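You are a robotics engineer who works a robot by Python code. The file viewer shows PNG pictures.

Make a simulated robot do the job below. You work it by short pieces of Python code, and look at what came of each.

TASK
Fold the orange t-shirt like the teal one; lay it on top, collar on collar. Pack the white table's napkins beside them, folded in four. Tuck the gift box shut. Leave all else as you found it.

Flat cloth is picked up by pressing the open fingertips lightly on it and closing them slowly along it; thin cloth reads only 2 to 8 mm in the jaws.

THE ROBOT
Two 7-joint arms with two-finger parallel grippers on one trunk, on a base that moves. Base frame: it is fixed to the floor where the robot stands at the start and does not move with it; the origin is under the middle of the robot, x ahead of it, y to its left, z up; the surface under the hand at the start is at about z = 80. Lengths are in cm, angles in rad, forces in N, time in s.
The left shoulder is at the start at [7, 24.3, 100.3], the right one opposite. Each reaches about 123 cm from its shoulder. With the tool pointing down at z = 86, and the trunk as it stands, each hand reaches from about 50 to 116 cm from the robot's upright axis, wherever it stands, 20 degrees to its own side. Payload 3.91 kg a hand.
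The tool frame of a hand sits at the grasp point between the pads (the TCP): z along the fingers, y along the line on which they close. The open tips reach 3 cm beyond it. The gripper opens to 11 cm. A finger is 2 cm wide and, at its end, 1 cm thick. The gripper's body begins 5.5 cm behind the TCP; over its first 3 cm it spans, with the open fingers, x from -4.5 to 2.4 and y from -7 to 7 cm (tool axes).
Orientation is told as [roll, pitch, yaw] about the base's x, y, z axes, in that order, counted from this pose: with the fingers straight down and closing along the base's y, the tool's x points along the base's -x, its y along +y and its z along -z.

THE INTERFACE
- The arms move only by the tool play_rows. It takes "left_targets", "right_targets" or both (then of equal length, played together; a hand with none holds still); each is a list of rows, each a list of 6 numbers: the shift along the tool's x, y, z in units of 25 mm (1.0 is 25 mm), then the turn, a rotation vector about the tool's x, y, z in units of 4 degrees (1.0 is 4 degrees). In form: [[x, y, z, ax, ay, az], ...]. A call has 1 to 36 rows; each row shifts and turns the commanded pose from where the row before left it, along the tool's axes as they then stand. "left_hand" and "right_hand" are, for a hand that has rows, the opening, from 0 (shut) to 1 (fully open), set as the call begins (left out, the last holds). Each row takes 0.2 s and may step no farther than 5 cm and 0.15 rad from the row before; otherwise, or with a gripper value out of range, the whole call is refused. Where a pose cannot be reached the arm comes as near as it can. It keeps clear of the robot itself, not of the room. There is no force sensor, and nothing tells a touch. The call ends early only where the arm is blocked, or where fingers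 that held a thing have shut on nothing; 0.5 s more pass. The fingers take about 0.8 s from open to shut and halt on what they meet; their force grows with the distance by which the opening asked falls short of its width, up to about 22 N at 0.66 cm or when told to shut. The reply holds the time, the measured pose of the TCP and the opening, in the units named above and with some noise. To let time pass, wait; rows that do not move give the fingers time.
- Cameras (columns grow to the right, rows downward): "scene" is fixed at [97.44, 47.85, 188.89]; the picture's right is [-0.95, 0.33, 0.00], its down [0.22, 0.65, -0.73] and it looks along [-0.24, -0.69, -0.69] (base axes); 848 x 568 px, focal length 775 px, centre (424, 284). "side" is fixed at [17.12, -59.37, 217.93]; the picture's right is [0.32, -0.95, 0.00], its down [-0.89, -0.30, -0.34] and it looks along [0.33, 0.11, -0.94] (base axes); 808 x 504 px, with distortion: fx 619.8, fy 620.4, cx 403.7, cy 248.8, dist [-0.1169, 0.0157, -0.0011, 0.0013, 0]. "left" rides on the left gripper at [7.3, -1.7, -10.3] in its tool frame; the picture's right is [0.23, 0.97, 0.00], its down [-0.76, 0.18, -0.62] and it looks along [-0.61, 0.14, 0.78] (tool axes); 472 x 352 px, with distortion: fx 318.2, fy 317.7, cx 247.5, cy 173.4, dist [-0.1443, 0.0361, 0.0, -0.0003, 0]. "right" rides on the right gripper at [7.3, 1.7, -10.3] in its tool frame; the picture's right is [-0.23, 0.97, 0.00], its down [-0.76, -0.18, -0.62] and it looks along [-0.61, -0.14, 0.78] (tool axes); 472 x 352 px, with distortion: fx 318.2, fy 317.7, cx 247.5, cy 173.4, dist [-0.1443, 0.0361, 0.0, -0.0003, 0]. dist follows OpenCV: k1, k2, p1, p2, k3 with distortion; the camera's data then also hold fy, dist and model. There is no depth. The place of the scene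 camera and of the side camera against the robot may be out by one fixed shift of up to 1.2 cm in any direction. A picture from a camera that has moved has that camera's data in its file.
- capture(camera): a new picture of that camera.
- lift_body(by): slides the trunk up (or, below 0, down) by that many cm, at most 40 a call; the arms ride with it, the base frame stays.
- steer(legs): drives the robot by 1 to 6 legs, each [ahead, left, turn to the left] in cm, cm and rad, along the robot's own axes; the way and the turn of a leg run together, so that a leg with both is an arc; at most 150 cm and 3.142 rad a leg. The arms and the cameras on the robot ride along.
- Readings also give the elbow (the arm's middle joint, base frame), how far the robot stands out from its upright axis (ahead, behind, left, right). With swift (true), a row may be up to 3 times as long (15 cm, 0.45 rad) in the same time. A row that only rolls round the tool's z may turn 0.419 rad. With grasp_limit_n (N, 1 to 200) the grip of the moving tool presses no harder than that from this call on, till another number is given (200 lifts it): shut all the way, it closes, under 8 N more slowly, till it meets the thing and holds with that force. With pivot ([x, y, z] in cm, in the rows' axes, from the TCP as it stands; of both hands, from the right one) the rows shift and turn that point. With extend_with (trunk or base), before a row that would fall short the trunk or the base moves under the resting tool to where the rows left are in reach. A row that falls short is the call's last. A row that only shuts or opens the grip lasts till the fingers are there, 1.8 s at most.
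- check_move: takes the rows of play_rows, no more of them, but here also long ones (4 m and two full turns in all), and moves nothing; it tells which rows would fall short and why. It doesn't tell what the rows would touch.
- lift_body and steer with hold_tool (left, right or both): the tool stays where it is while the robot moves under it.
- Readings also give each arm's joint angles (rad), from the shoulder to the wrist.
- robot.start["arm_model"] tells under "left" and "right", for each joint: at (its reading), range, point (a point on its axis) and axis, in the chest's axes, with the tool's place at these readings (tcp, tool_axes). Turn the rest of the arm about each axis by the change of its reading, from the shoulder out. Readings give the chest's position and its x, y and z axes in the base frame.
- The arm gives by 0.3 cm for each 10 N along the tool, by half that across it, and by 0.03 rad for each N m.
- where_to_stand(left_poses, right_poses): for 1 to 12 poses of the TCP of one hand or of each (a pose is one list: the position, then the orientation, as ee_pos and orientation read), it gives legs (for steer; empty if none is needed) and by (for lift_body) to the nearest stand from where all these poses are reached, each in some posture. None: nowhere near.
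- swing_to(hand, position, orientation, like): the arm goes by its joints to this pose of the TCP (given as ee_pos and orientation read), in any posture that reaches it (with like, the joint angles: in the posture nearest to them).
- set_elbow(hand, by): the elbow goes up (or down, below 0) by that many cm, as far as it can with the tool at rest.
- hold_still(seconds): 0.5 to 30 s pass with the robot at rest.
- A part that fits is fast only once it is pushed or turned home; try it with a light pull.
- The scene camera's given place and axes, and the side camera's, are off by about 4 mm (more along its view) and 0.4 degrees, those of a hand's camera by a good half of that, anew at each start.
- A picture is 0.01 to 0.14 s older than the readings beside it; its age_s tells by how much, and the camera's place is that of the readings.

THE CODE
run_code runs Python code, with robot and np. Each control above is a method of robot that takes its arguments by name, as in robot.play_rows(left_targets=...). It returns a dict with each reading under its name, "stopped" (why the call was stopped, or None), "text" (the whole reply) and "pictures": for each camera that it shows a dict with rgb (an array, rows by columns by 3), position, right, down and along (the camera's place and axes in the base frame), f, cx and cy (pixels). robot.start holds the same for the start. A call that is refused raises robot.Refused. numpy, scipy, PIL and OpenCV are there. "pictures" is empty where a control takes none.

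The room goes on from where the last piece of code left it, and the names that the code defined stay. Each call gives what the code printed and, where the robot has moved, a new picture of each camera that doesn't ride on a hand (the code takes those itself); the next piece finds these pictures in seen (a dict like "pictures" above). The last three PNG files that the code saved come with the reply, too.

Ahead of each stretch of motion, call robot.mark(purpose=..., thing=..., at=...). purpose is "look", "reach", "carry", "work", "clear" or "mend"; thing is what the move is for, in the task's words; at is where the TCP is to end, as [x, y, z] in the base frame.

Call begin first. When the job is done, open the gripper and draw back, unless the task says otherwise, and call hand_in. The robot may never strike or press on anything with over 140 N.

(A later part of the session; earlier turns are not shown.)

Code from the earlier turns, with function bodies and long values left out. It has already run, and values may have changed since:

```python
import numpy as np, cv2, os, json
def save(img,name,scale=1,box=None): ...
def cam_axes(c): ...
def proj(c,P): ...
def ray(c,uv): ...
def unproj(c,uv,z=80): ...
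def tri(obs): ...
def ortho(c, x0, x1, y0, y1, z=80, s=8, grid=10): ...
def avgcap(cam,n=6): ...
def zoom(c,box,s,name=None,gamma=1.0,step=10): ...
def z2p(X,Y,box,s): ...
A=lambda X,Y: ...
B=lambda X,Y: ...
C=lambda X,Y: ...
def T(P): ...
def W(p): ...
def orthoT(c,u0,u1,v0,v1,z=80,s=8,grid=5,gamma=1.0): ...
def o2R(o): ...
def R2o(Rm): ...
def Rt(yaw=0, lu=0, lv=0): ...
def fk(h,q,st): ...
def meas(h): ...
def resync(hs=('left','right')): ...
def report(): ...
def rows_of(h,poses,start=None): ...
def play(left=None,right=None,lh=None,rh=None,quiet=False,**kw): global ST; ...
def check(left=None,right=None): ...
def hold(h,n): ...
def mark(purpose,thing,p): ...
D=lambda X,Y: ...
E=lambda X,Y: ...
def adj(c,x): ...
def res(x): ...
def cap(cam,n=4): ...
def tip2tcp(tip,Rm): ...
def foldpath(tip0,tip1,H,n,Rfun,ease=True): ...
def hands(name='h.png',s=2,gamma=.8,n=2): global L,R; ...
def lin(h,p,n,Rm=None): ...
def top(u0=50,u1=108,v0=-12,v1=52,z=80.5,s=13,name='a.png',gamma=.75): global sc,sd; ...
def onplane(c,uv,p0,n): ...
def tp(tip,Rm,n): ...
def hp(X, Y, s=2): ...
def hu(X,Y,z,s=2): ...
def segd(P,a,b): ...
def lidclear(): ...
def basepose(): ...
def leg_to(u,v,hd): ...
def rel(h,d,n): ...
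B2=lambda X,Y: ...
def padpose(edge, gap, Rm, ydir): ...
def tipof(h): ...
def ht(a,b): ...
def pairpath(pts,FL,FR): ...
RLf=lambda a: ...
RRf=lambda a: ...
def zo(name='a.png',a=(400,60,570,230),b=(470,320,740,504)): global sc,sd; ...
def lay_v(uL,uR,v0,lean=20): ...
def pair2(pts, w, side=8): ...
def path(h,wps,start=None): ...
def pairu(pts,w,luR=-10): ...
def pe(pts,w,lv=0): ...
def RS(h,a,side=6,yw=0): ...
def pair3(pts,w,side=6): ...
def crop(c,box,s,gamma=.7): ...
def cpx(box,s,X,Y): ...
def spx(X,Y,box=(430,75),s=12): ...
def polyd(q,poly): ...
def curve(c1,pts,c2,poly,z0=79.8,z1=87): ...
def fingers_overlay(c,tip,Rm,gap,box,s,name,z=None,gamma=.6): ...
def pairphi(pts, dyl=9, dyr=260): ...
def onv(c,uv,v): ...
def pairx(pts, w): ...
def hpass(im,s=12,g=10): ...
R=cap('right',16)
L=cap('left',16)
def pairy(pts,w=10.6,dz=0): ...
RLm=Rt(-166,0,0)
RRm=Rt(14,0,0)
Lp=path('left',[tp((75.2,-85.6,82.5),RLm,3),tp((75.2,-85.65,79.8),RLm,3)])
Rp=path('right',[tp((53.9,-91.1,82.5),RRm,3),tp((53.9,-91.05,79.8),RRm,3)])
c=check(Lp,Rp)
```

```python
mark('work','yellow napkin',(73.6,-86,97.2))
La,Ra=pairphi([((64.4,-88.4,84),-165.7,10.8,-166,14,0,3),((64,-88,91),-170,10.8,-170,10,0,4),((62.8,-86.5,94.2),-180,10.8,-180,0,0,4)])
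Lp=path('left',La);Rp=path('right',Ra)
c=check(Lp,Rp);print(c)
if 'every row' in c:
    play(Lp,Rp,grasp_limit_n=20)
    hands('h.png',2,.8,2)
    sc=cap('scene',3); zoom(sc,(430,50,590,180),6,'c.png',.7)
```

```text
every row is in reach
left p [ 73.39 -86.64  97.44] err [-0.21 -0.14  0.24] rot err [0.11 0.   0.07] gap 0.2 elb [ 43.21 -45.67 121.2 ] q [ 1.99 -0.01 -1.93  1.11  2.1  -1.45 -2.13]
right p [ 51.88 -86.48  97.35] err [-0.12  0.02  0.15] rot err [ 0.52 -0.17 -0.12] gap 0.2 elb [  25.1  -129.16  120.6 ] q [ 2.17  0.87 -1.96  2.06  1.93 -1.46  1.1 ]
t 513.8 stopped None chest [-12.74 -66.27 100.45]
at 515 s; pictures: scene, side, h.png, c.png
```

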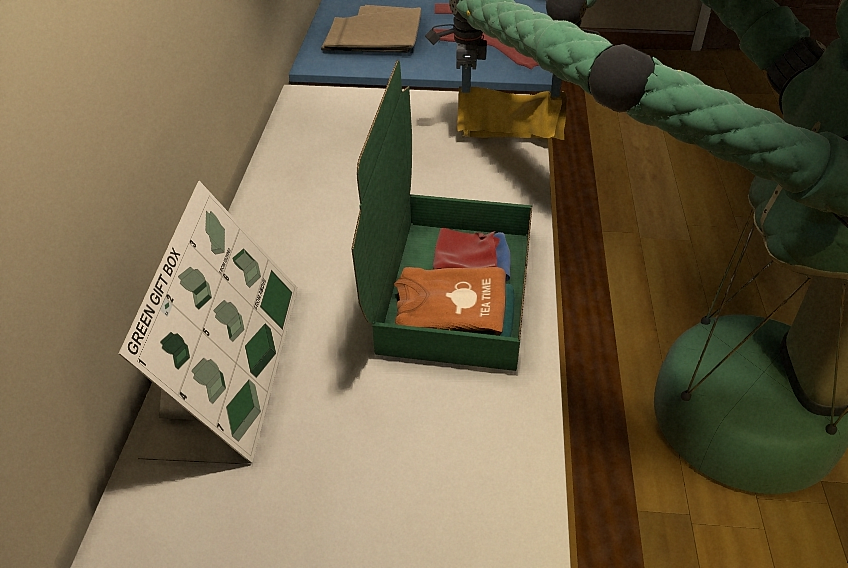

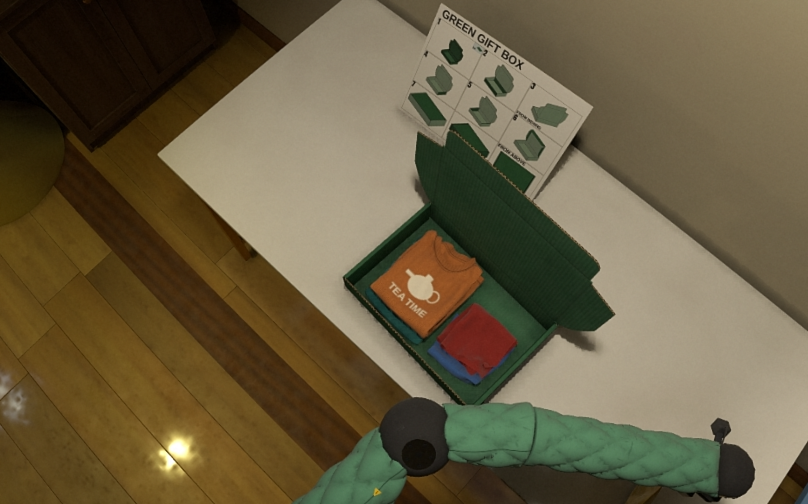

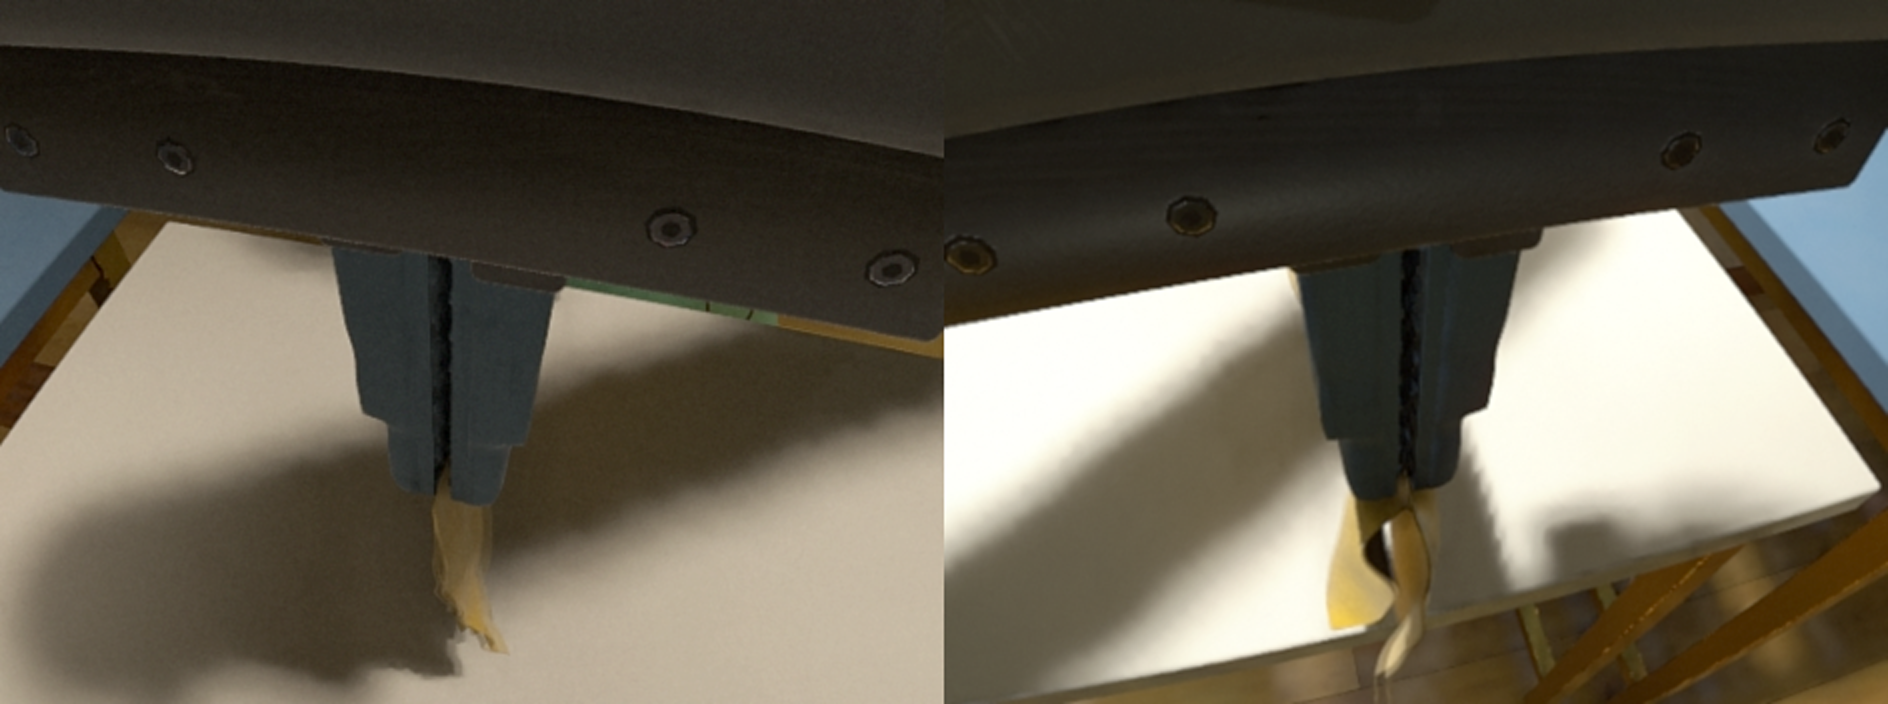

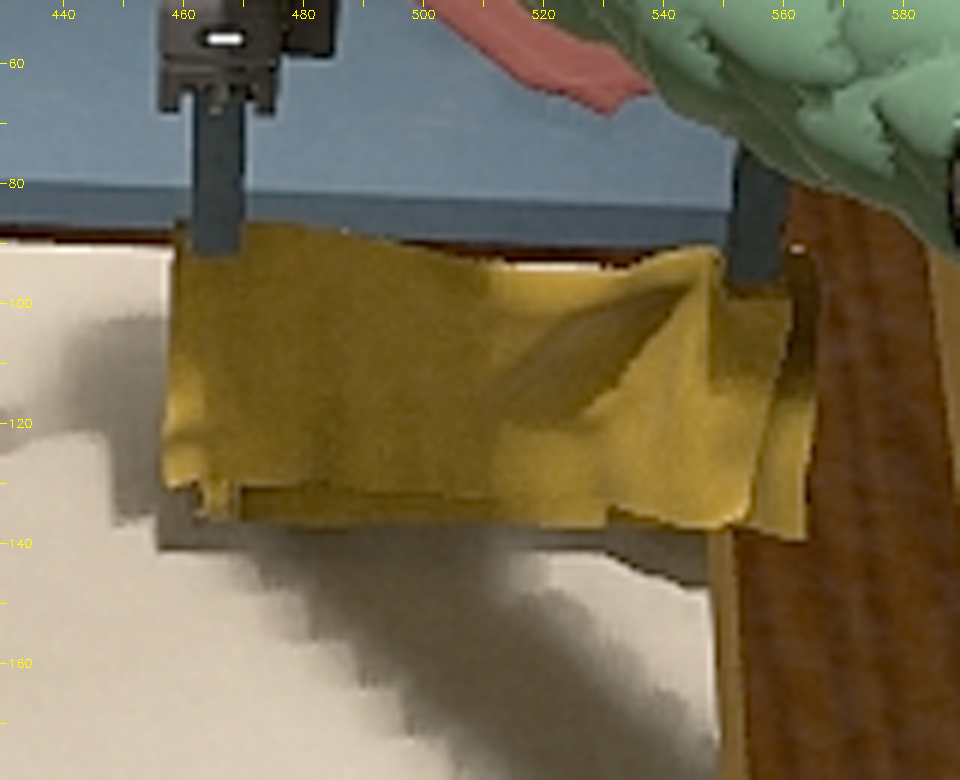

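```python
La,Ra=pairphi([((62.4,-75,94.4),-180,10.85,-180,0,0,5),((62.3,-70.5,94),-180,10.85,-180,0,0,4),((62.3,-71.5,92.6),-180,10.85,-180,0,-3,3),((62.3,-75,90.5),-180,10.85,-180,0,-8,3),((62.3,-80,85.5),-180,10.85,-180,0,-15,4),((62.3,-84,81.05),-180,10.85,-180,0,-21,4)])
Lp=path('left',La);Rp=path('right',Ra)
c=check(Lp,Rp);print(c)
if 'every row' in c:
    mark('work','yellow napkin',(73.1,-85,83.8))
    play(Lp,Rp)
    hands('h.png',2,.8,2)
    top(44,80,-96,-62,80.3,20,'c.png')
```

```text
every row is in reach
left p [ 73.08 -85.25  84.  ] err [-0.07 -0.17  0.15] rot err [-0.09 -0.11 -0.1 ] gap 0.2 elb [ 44.04 -52.21 116.2 ] q [ 1.91 -0.14 -2.12  1.07  1.98 -1.56 -2.09]
right p [ 51.41 -84.98  83.96] err [-0.04  0.1   0.11] rot err [ 0.2  -0.23 -0.01] gap 0.2 elb [  24.37 -133.42  110.7 ] q [ 1.93  0.99 -1.96  2.13  1.87 -1.07  1.03]
t 520.8 stopped None chest [-12.73 -66.36 100.4 ]
at 521 s; pictures: scene, side, h.png, c.png
```

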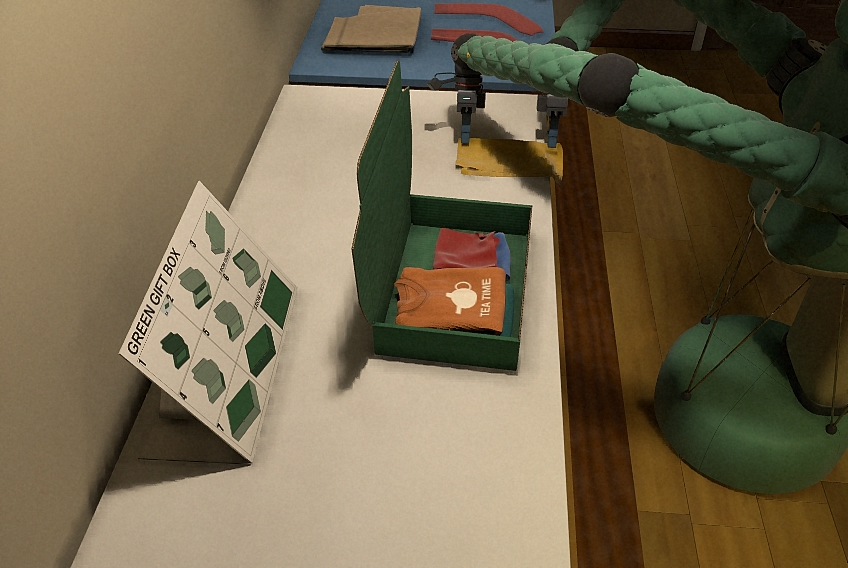

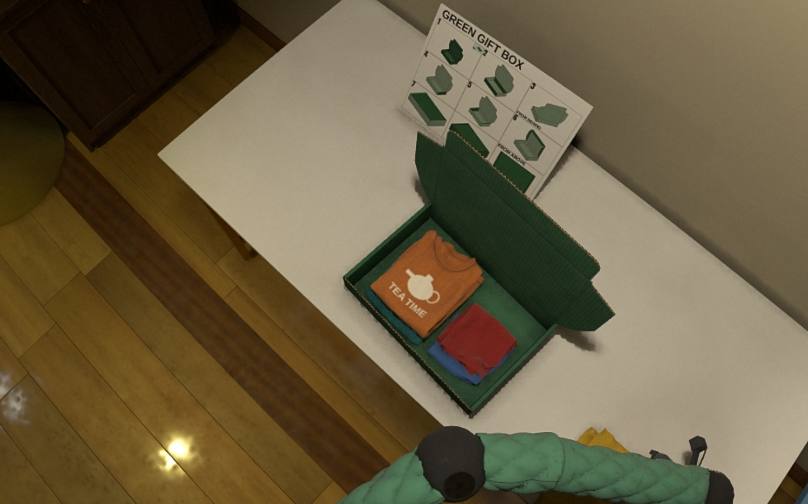

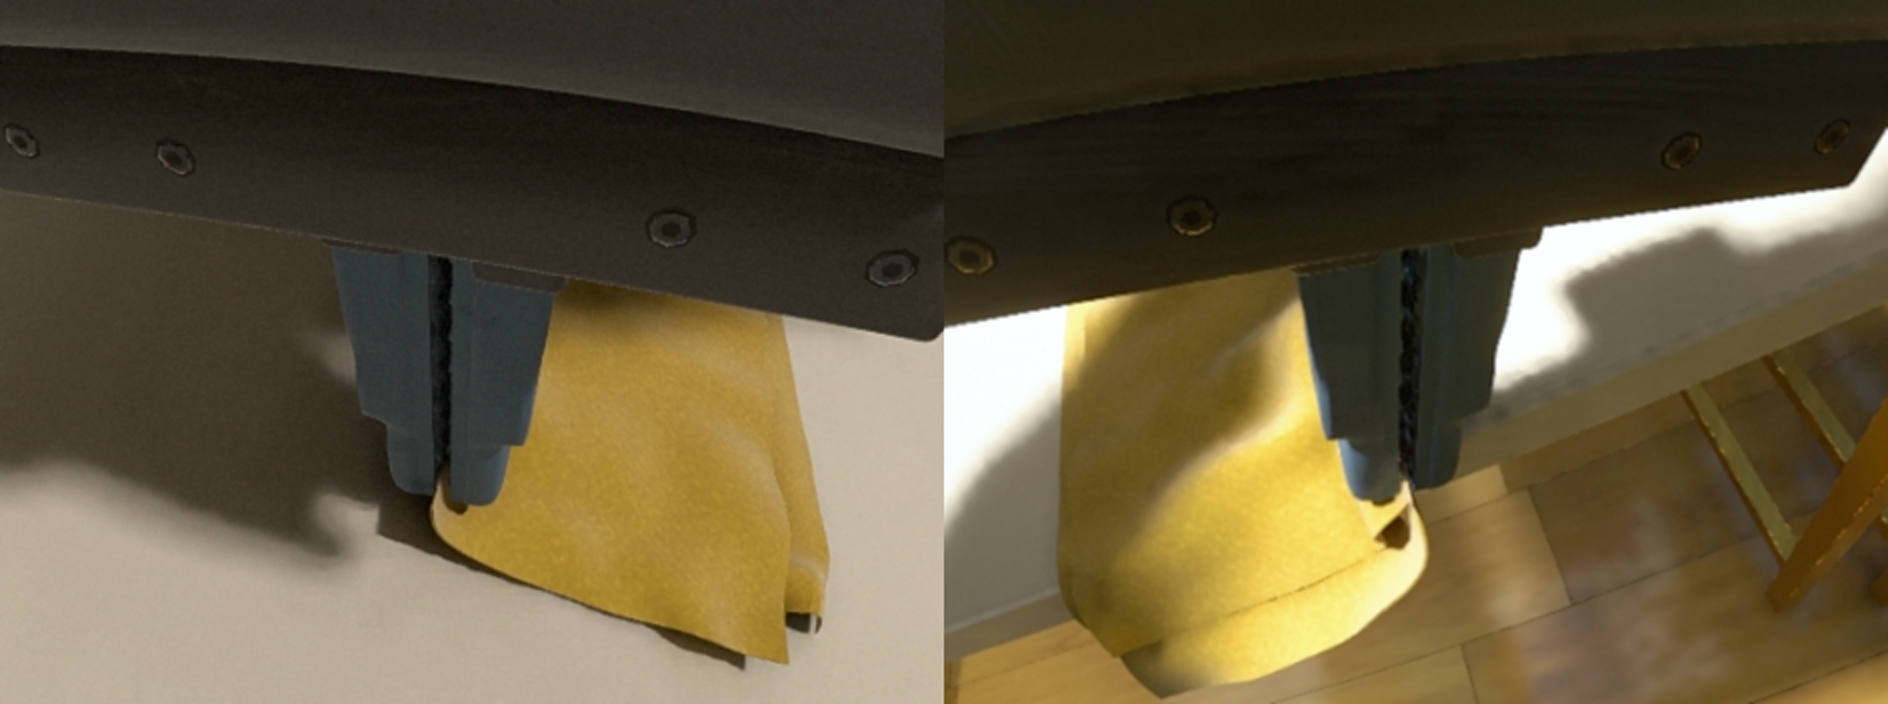

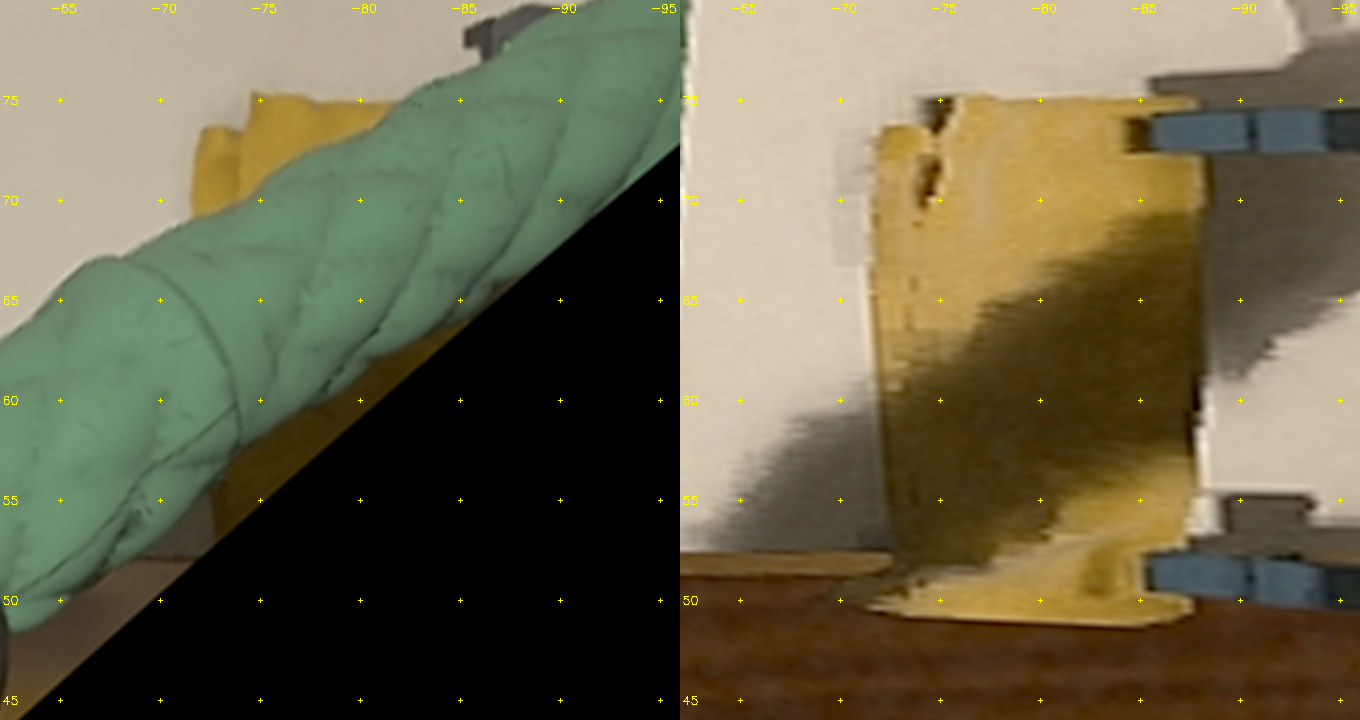

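```python
mark('clear','yellow napkin',(60,-80,95))
play(hold('left',3),hold('right',3),lh=1.9,rh=1.9,quiet=True)
Lp=path('left',[tp((73.1,-85.3,84.5),Rt(-178,0,-19),2),tp((69,-84,91),Rt(-145,0,-8),5),tp((60,-82,93),RS('left',-10,6),8)])
Rp=path('right',[tp((51.5,-85.3,84.5),Rt(2,0,-19),2),tp((52,-91,90),Rt(35,0,-14),5),tp((56,-95,92),RS('right',-10,6),8)])
c=check(Lp,Rp);print(c)
if 'every row' in c:
    play(Lp,Rp)
    hands('h.png',2,.8,3)
    top(44,80,-96,-62,80.3,20,'c.png')
print(basepose())
```

```text
every row is in reach
left p [ 59.33 -81.84  96.09] err [-0.15 -0.16  0.15] rot err [-0.11 -0.26 -0.32] gap 1.91 elb [ 34.78 -38.04 135.1 ] q [ 2.3   0.12 -2.17  1.71  2.16 -0.94 -0.33]
right p [ 55.41 -95.38  95.01] err [-0.07 -0.06  0.07] rot err [ 0.17 -0.37 -0.16] gap 1.91 elb [  19.83 -135.99  112.1 ] q [ 2.01  1.07 -1.82  2.06  1.72 -1.41 -0.6 ]
t 525.5 stopped None chest [-12.9  -66.31 100.49]
(np.float64(-13.801268022330143), np.float64(-65.64914851676149), np.float64(-0.002120979521360866))
at 525 s; pictures: scene, side, h.png, c.png
```

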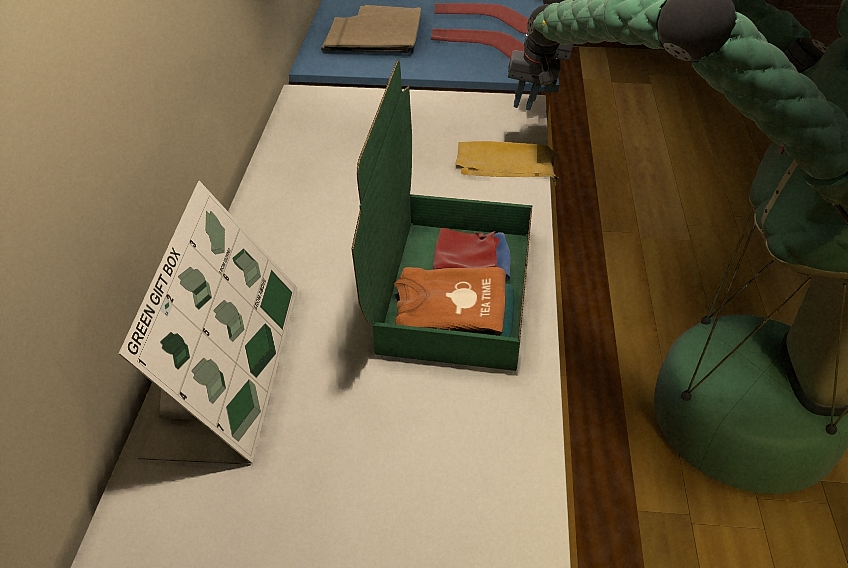

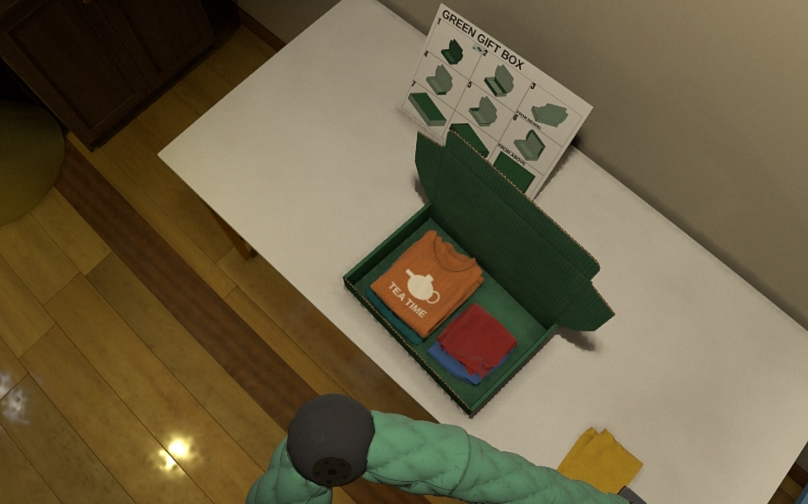

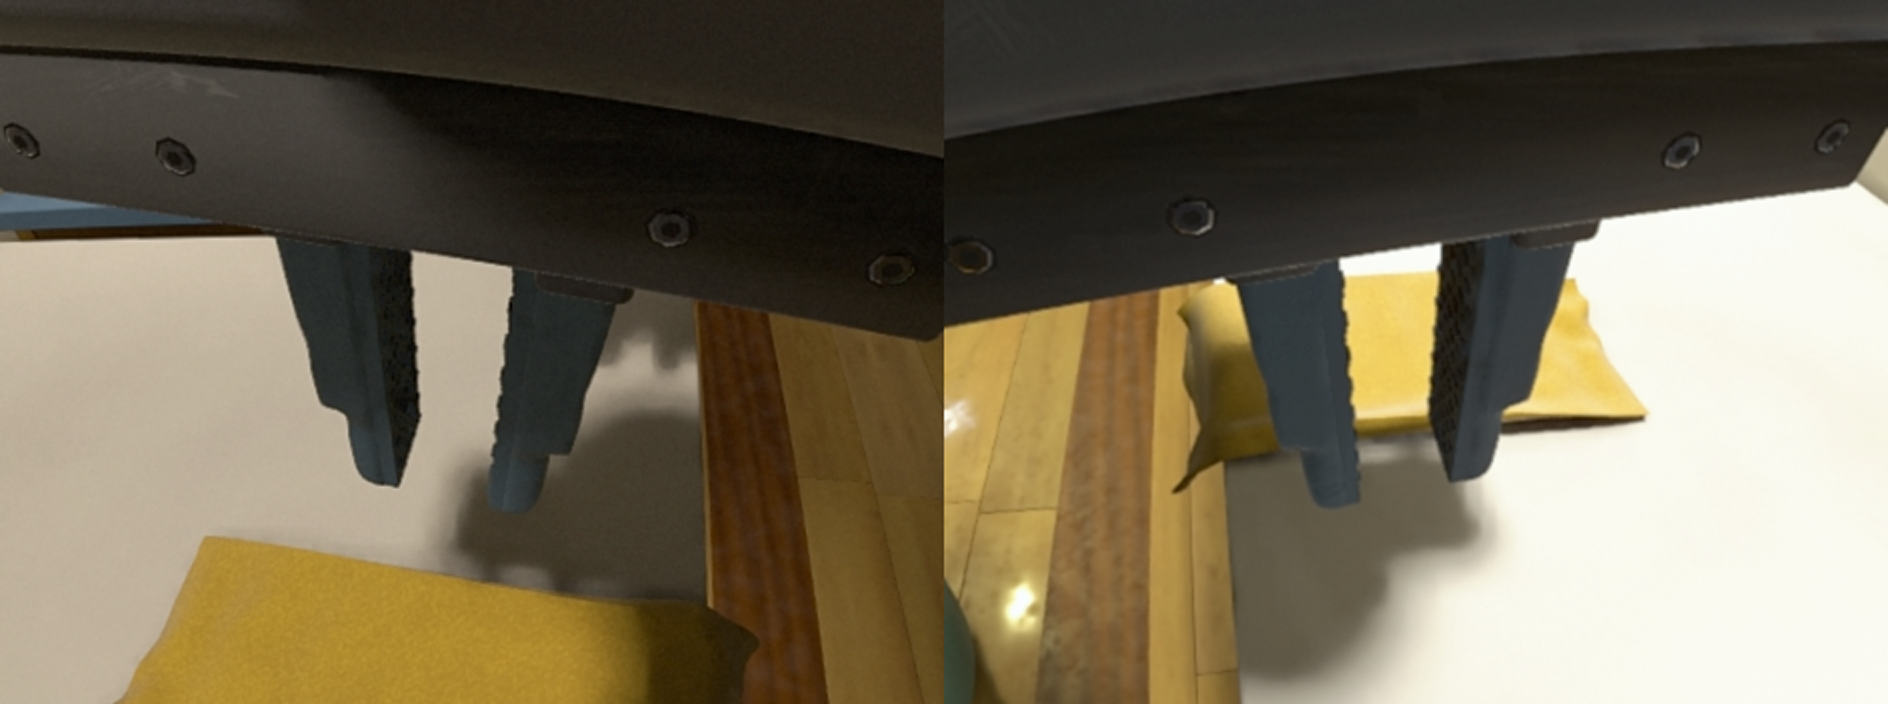

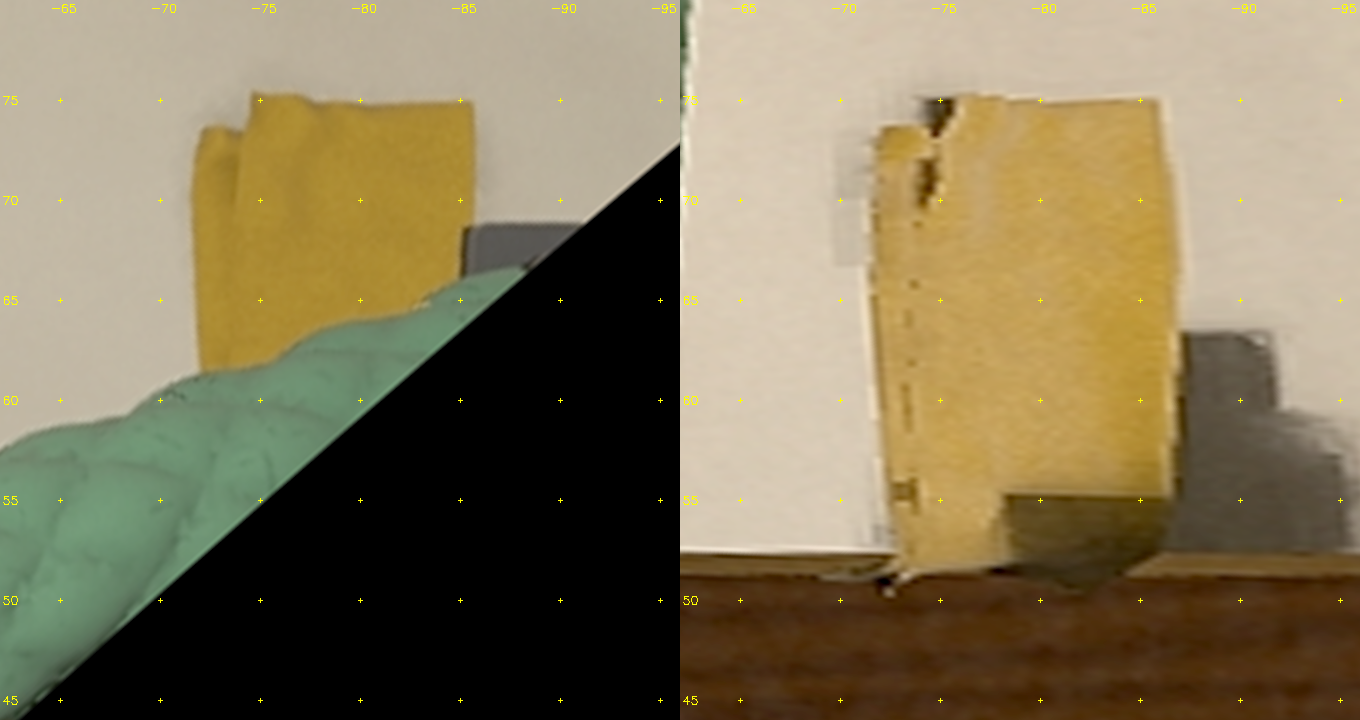

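```python
mark('reach','yellow napkin',(47,-78.9,82))
ST=robot.steer(legs=[leg_to(-18.5,-57,0)]); resync(); print(basepose(),ST['stopped'])
La,Ra=pair3([((51,-79,88),0,-35,4),((48.6,-79,81.5),0,-55,4)],4.3)
Lp=path('left',La);Rp=path('right',Ra)
c=check(Lp,Rp);print(c)
if 'every row' in c:
    play(Lp,Rp,lh=5.8,rh=5.8,grasp_limit_n=200)
    hands('h.png',2,.7,4)
```

```text
(np.float64(-18.686564559822372), np.float64(-57.184358044412726), np.float64(0.008879020478639144)) None
every row is in reach
left p [ 46.24 -74.36  83.27] err [0.09 0.03 0.06] rot err [-0.18 -0.13 -0.19] gap 5.81 elb [ 30.3  -41.02 134.  ] q [ 2.29 -0.1  -2.29  2.13  0.84 -1.09  0.93]
right p [ 46.16 -83.65  83.2 ] err [ 0.01 -0.03 -0.01] rot err [-0.05 -0.03 -0.05] gap 5.81 elb [  11.15 -130.77  103.3 ] q [ 1.75  1.21 -1.93  2.46  0.48 -1.11 -0.04]
t 529.9 stopped None chest [-17.72 -57.81 100.46]
at 530 s; pictures: scene, side, h.png
```

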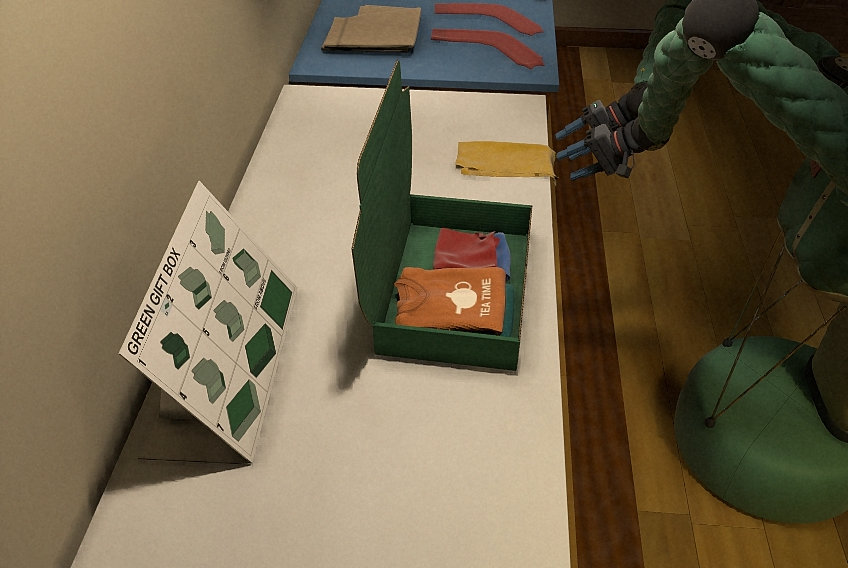

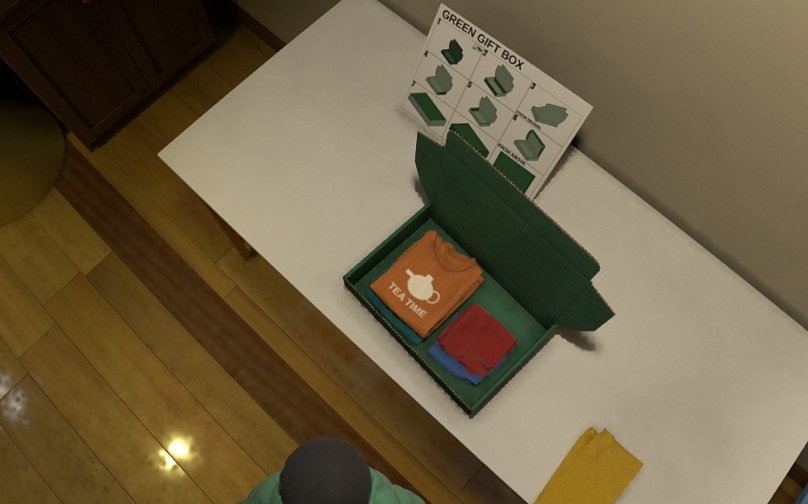

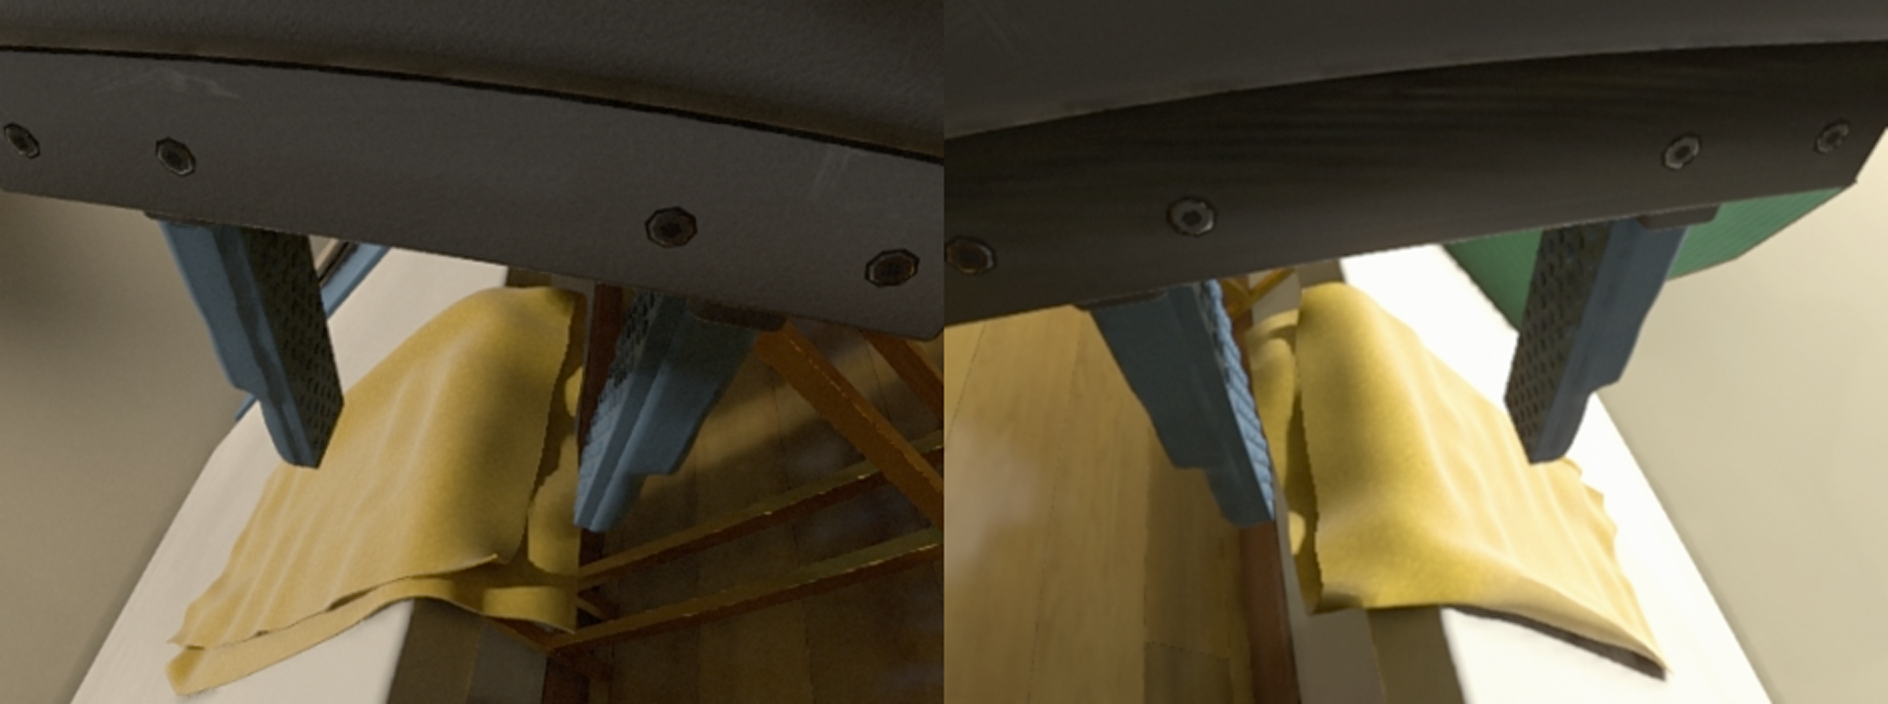

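```python
L=cap('left',8);R=cap('right',8)
bL=(200,130);bR=(120,120)
save(np.hstack([crop(L,(200,130,320,352),4,.5),crop(R,(120,120,270,342),4,.7)]),'c.png',1.3)
def onu(c,uv,u):
    a=T(unproj(c,uv,60 if c['along'][2]<0 else 100)); b=T(c['position']); 
    d=ray(c,uv); t=(u-b[0])/d[0]; return b+d*t
def ray(c,uv):
    b=T(c['position']); a=T(unproj(c,uv,b[2]-10)); d=(a-b)/np.linalg.norm(a-b)
    al=T(np.array(c['position'])+np.array(c['along']))-b
    return d if d@al>0 else -d
def onvv(c,uv,v):
    b=T(c['position']); d=ray(c,uv); return b+d*(v-b[1])/d[1]
for nm,p in [('slab top',(400,650)),('slab bot',(477,660)),('apron bot',(545,680))]: print(nm,onu(*hp(*p),52.1))
for nm,p in [('slab top',(1455,660)),('slab bot',(1375,660)),('apron bot',(1300,670))]: print(nm,onu(*hp(*p),52.1))
print('top layer crease corner',ht((572,295),(1325,605)))
print('lower layer',ht((578,632),(1255,318)), 'D',ht((495,556),(1300,288)))
print(T(L['position']),T(R['position']))
```

```text
Traceback (most recent call last):
  File "code2", line 28, in unproj
    d=ray(c,uv); p=np.array(c['position'])
  File "code171", line 8, in ray
    b=T(c['position']); a=T(unproj(c,uv,b[2]-10)); d=(a-b)/np.linalg.norm(a-b)
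                            ~~~~~~^^^^^^^^^^^^^^
  File "code2", line 28, in unproj
    d=ray(c,uv); p=np.array(c['position'])
  File "code171", line 8, in ray
    b=T(c['position']); a=T(unproj(c,uv,b[2]-10)); d=(a-b)/np.linalg.norm(a-b)
RecursionError: maximum recursion depth exceeded
at 530 s; pictures: c.png
```

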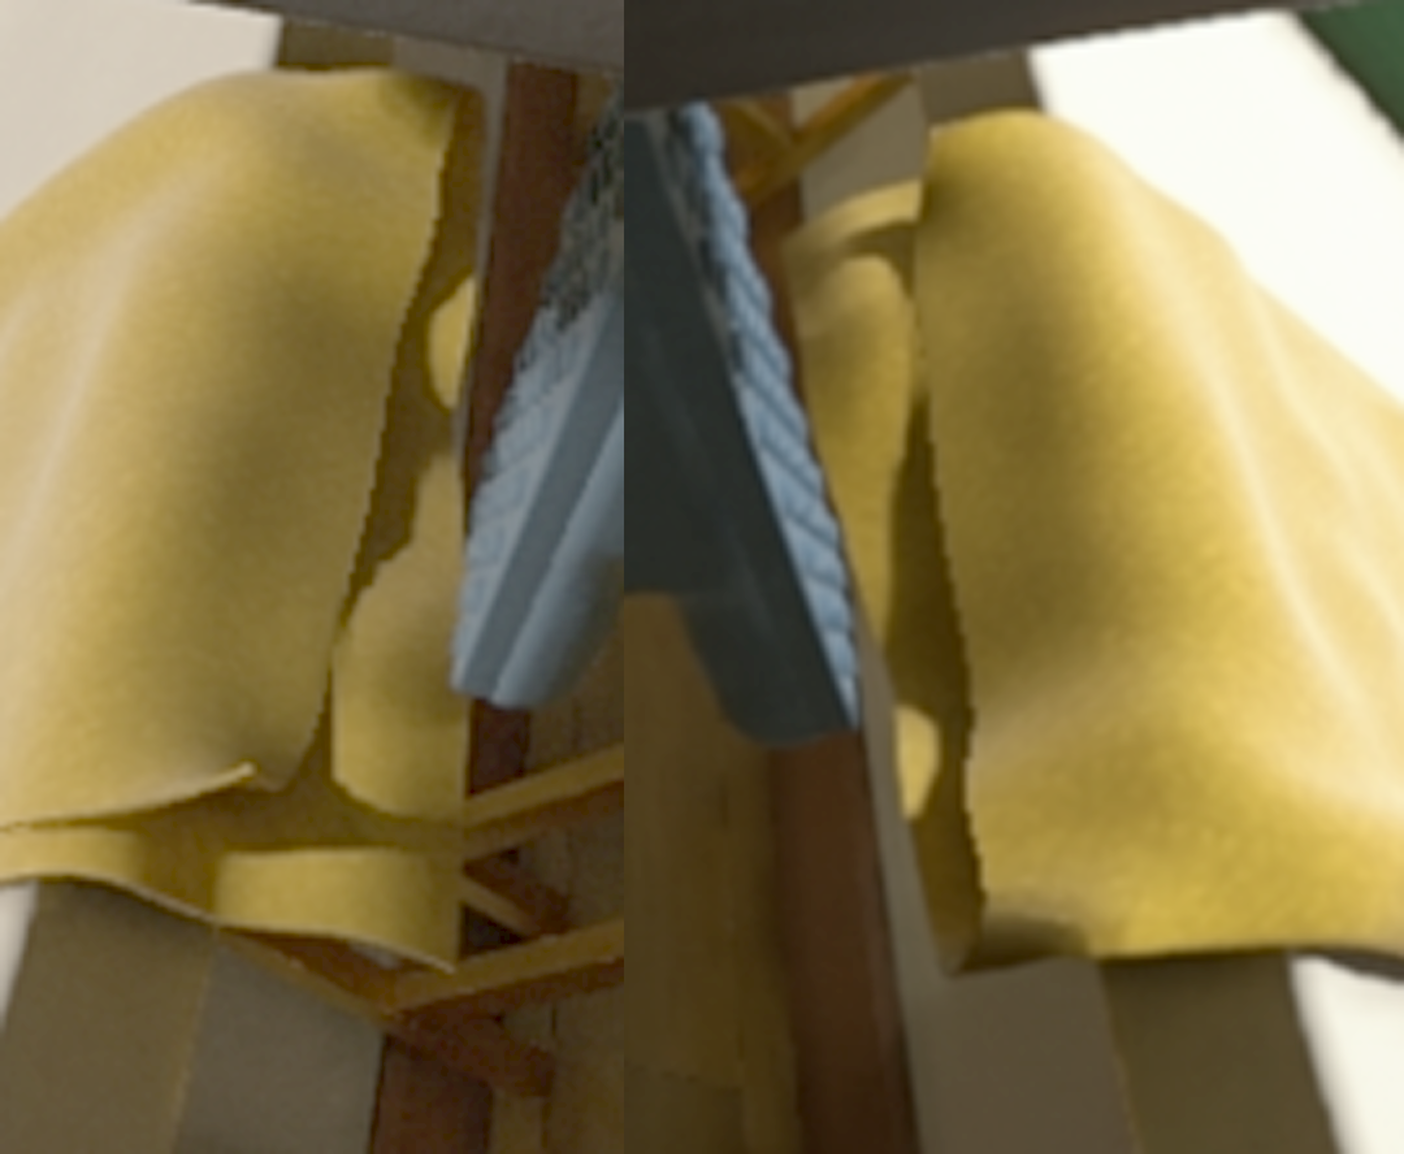

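```python
import linecache
src=''.join(linecache.getlines('code2')); i=src.index('def ray('); j=src.index('def unproj(')
exec(src[i:j])
for nm,p in [('slab top',(400,650)),('slab bot',(477,660))]: print(nm,onplane(*hp(*p),(52.1,0,0),(1,0,0)))
for nm,p in [('slab top',(1455,660)),('slab bot',(1375,660))]: print(nm,onplane(*hp(*p),(52.1,0,0),(1,0,0)))
cl=lambda X,Y:(L,cpx((200,130),5.2,X,Y)); cr=lambda X,Y:(R,cpx((120,120),5.2,X-624,Y))
def t2(a,b):
    P,r=tri([a,b]); return T(P),r
print('crease tip',t2(cl(480,92),cr(955,970)))
print('C',t2(cl(455,968),cr(785,245)))
print('D',t2(cl(250,768),cr(932,130)))
print('bright patch',t2(cl(450,340),cr(915,760)))
print('top edge at crease',t2(cl(452,105),cr(985,920)))
eL=[cpx((200,130),5.2,*p) for p in [(452,105),(420,280),(385,420),(350,590),(320,720)]]
eR=[cpx((120,120),5.2,X-624,Y) for X,Y in [(985,920),(970,720),(945,540),(925,380),(915,220),(932,130)]]
print('upper layer edge');curve(L,eL,R,eR,74,81)
eL=[cpx((200,130),5.2,*p) for p in [(485,110),(478,280),(462,450),(468,720),(465,850),(455,968)]]
eR=[cpx((120,120),5.2,X-624,Y) for X,Y in [(955,970),(915,820),(890,680),(850,520),(800,330),(785,245)]]
print('lower layer edge');curve(L,eL,R,eR,74,81)
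```

```text
slab top [ 52.1  -71.29  79.64]
slab bot [ 52.1  -71.96  77.28]
slab top [ 52.1  -87.25  79.91]
slab bot [ 52.1  -86.34  77.6 ]
crease tip (array([ 49.61, -85.48,  77.49]), array([0.15, 0.15]))
C (array([ 50.3 , -73.07,  75.76]), array([0.17, 0.17]))
D (array([ 49.89, -73.71,  79.06]), array([0.16, 0.16]))
bright patch (array([ 50.98, -82.09,  76.35]), array([0.13, 0.13]))
top edge at crease (array([ 49.81, -85.05,  77.81]), array([0.14, 0.14]))
upper layer edge
[ 49.72 -85.04  77.7 ] 5.65
[ 51.76 -83.86  76.25] 3.83
[ 53.68 -82.91  75.05] 0.57
[ 55.27 -80.92  74.  ] 0.31
[ 55.47 -78.62  74.  ] 1.25
lower layer edge
[ 47.53 -81.99  78.9 ] 0.13
[ 48.03 -79.81  78.3 ] 0.13
[ 49.03 -78.35  77.4 ] 0.11
[ 49.01 -75.02  76.9 ] 2.4
[ 49.61 -74.01  76.2 ] 4.0
[ 50.17 -73.05  75.65] 4.44
at 530 s; pictures: none, as the robot has not moved
```

```python
G=10.5; off=np.array([np.cos(np.radians(55)),np.sin(np.radians(55))])*G/2
def low(u,z,n): return ((u+off[0],-79.1,z+off[1]),0,-55,n)
La,Ra=pair3([low(47.6,77.1,3),low(50.6,75.0,3),low(53.7,72.95,3),low(53.7,73.7,2),low(52.6,74.4,2),low(51.6,75.9,2),low(51.1,77.8,2),low(51.3,79.3,2)],4.25)
Lp=path('left',La);Rp=path('right',Ra)
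c=check(Lp,Rp);print(c)
if 'every row' in c:
    mark('reach','yellow napkin',(54.3,-79.1,79))
    play(Lp[:9],Rp[:9],lh=G,rh=G)
    hands('g.png',2,.7,2)
    if not ST['stopped']:
        play(Lp[9:],Rp[9:])
        hands('h.png',2,.7,3)
```

```text
every row is in reach
left p [ 54.29 -74.43  78.98] err [0.02 0.1  0.02] rot err [-0.06  0.03 -0.2 ] gap 10.49 elb [ 37.16 -35.02 124.1 ] q [ 2.07  0.01 -2.25  1.97  0.74 -1.13  0.72]
right p [ 54.37 -83.61  78.96] err [ 0.1   0.06 -0.  ] rot err [ 0.06  0.03 -0.04] gap 10.53 elb [  15.78 -128.38  102.7 ] q [ 1.71  1.11 -1.96  2.27  0.44 -1.   -0.03]
t 532.2 stopped None chest [-17.58 -57.74 100.39]
left p [ 51.91 -74.48  85.31] err [ 0.04  0.06 -0.  ] rot err [-0.06  0.03 -0.2 ] gap 10.49 elb [ 34.81 -33.43 128.5 ] q [ 2.15  0.04 -2.19  2.03  0.83 -1.15  0.68]
right p [ 51.9  -83.57  85.34] err [0.03 0.1  0.03] rot err [ 0.06  0.03 -0.04] gap 10.53 elb [  13.63 -129.45  104.7 ] q [ 1.78  1.15 -1.9   2.35  0.57 -1.06 -0.1 ]
t 534.5 stopped None chest [-17.66 -57.75 100.47]
at 535 s; pictures: scene, side, g.png, h.png
```

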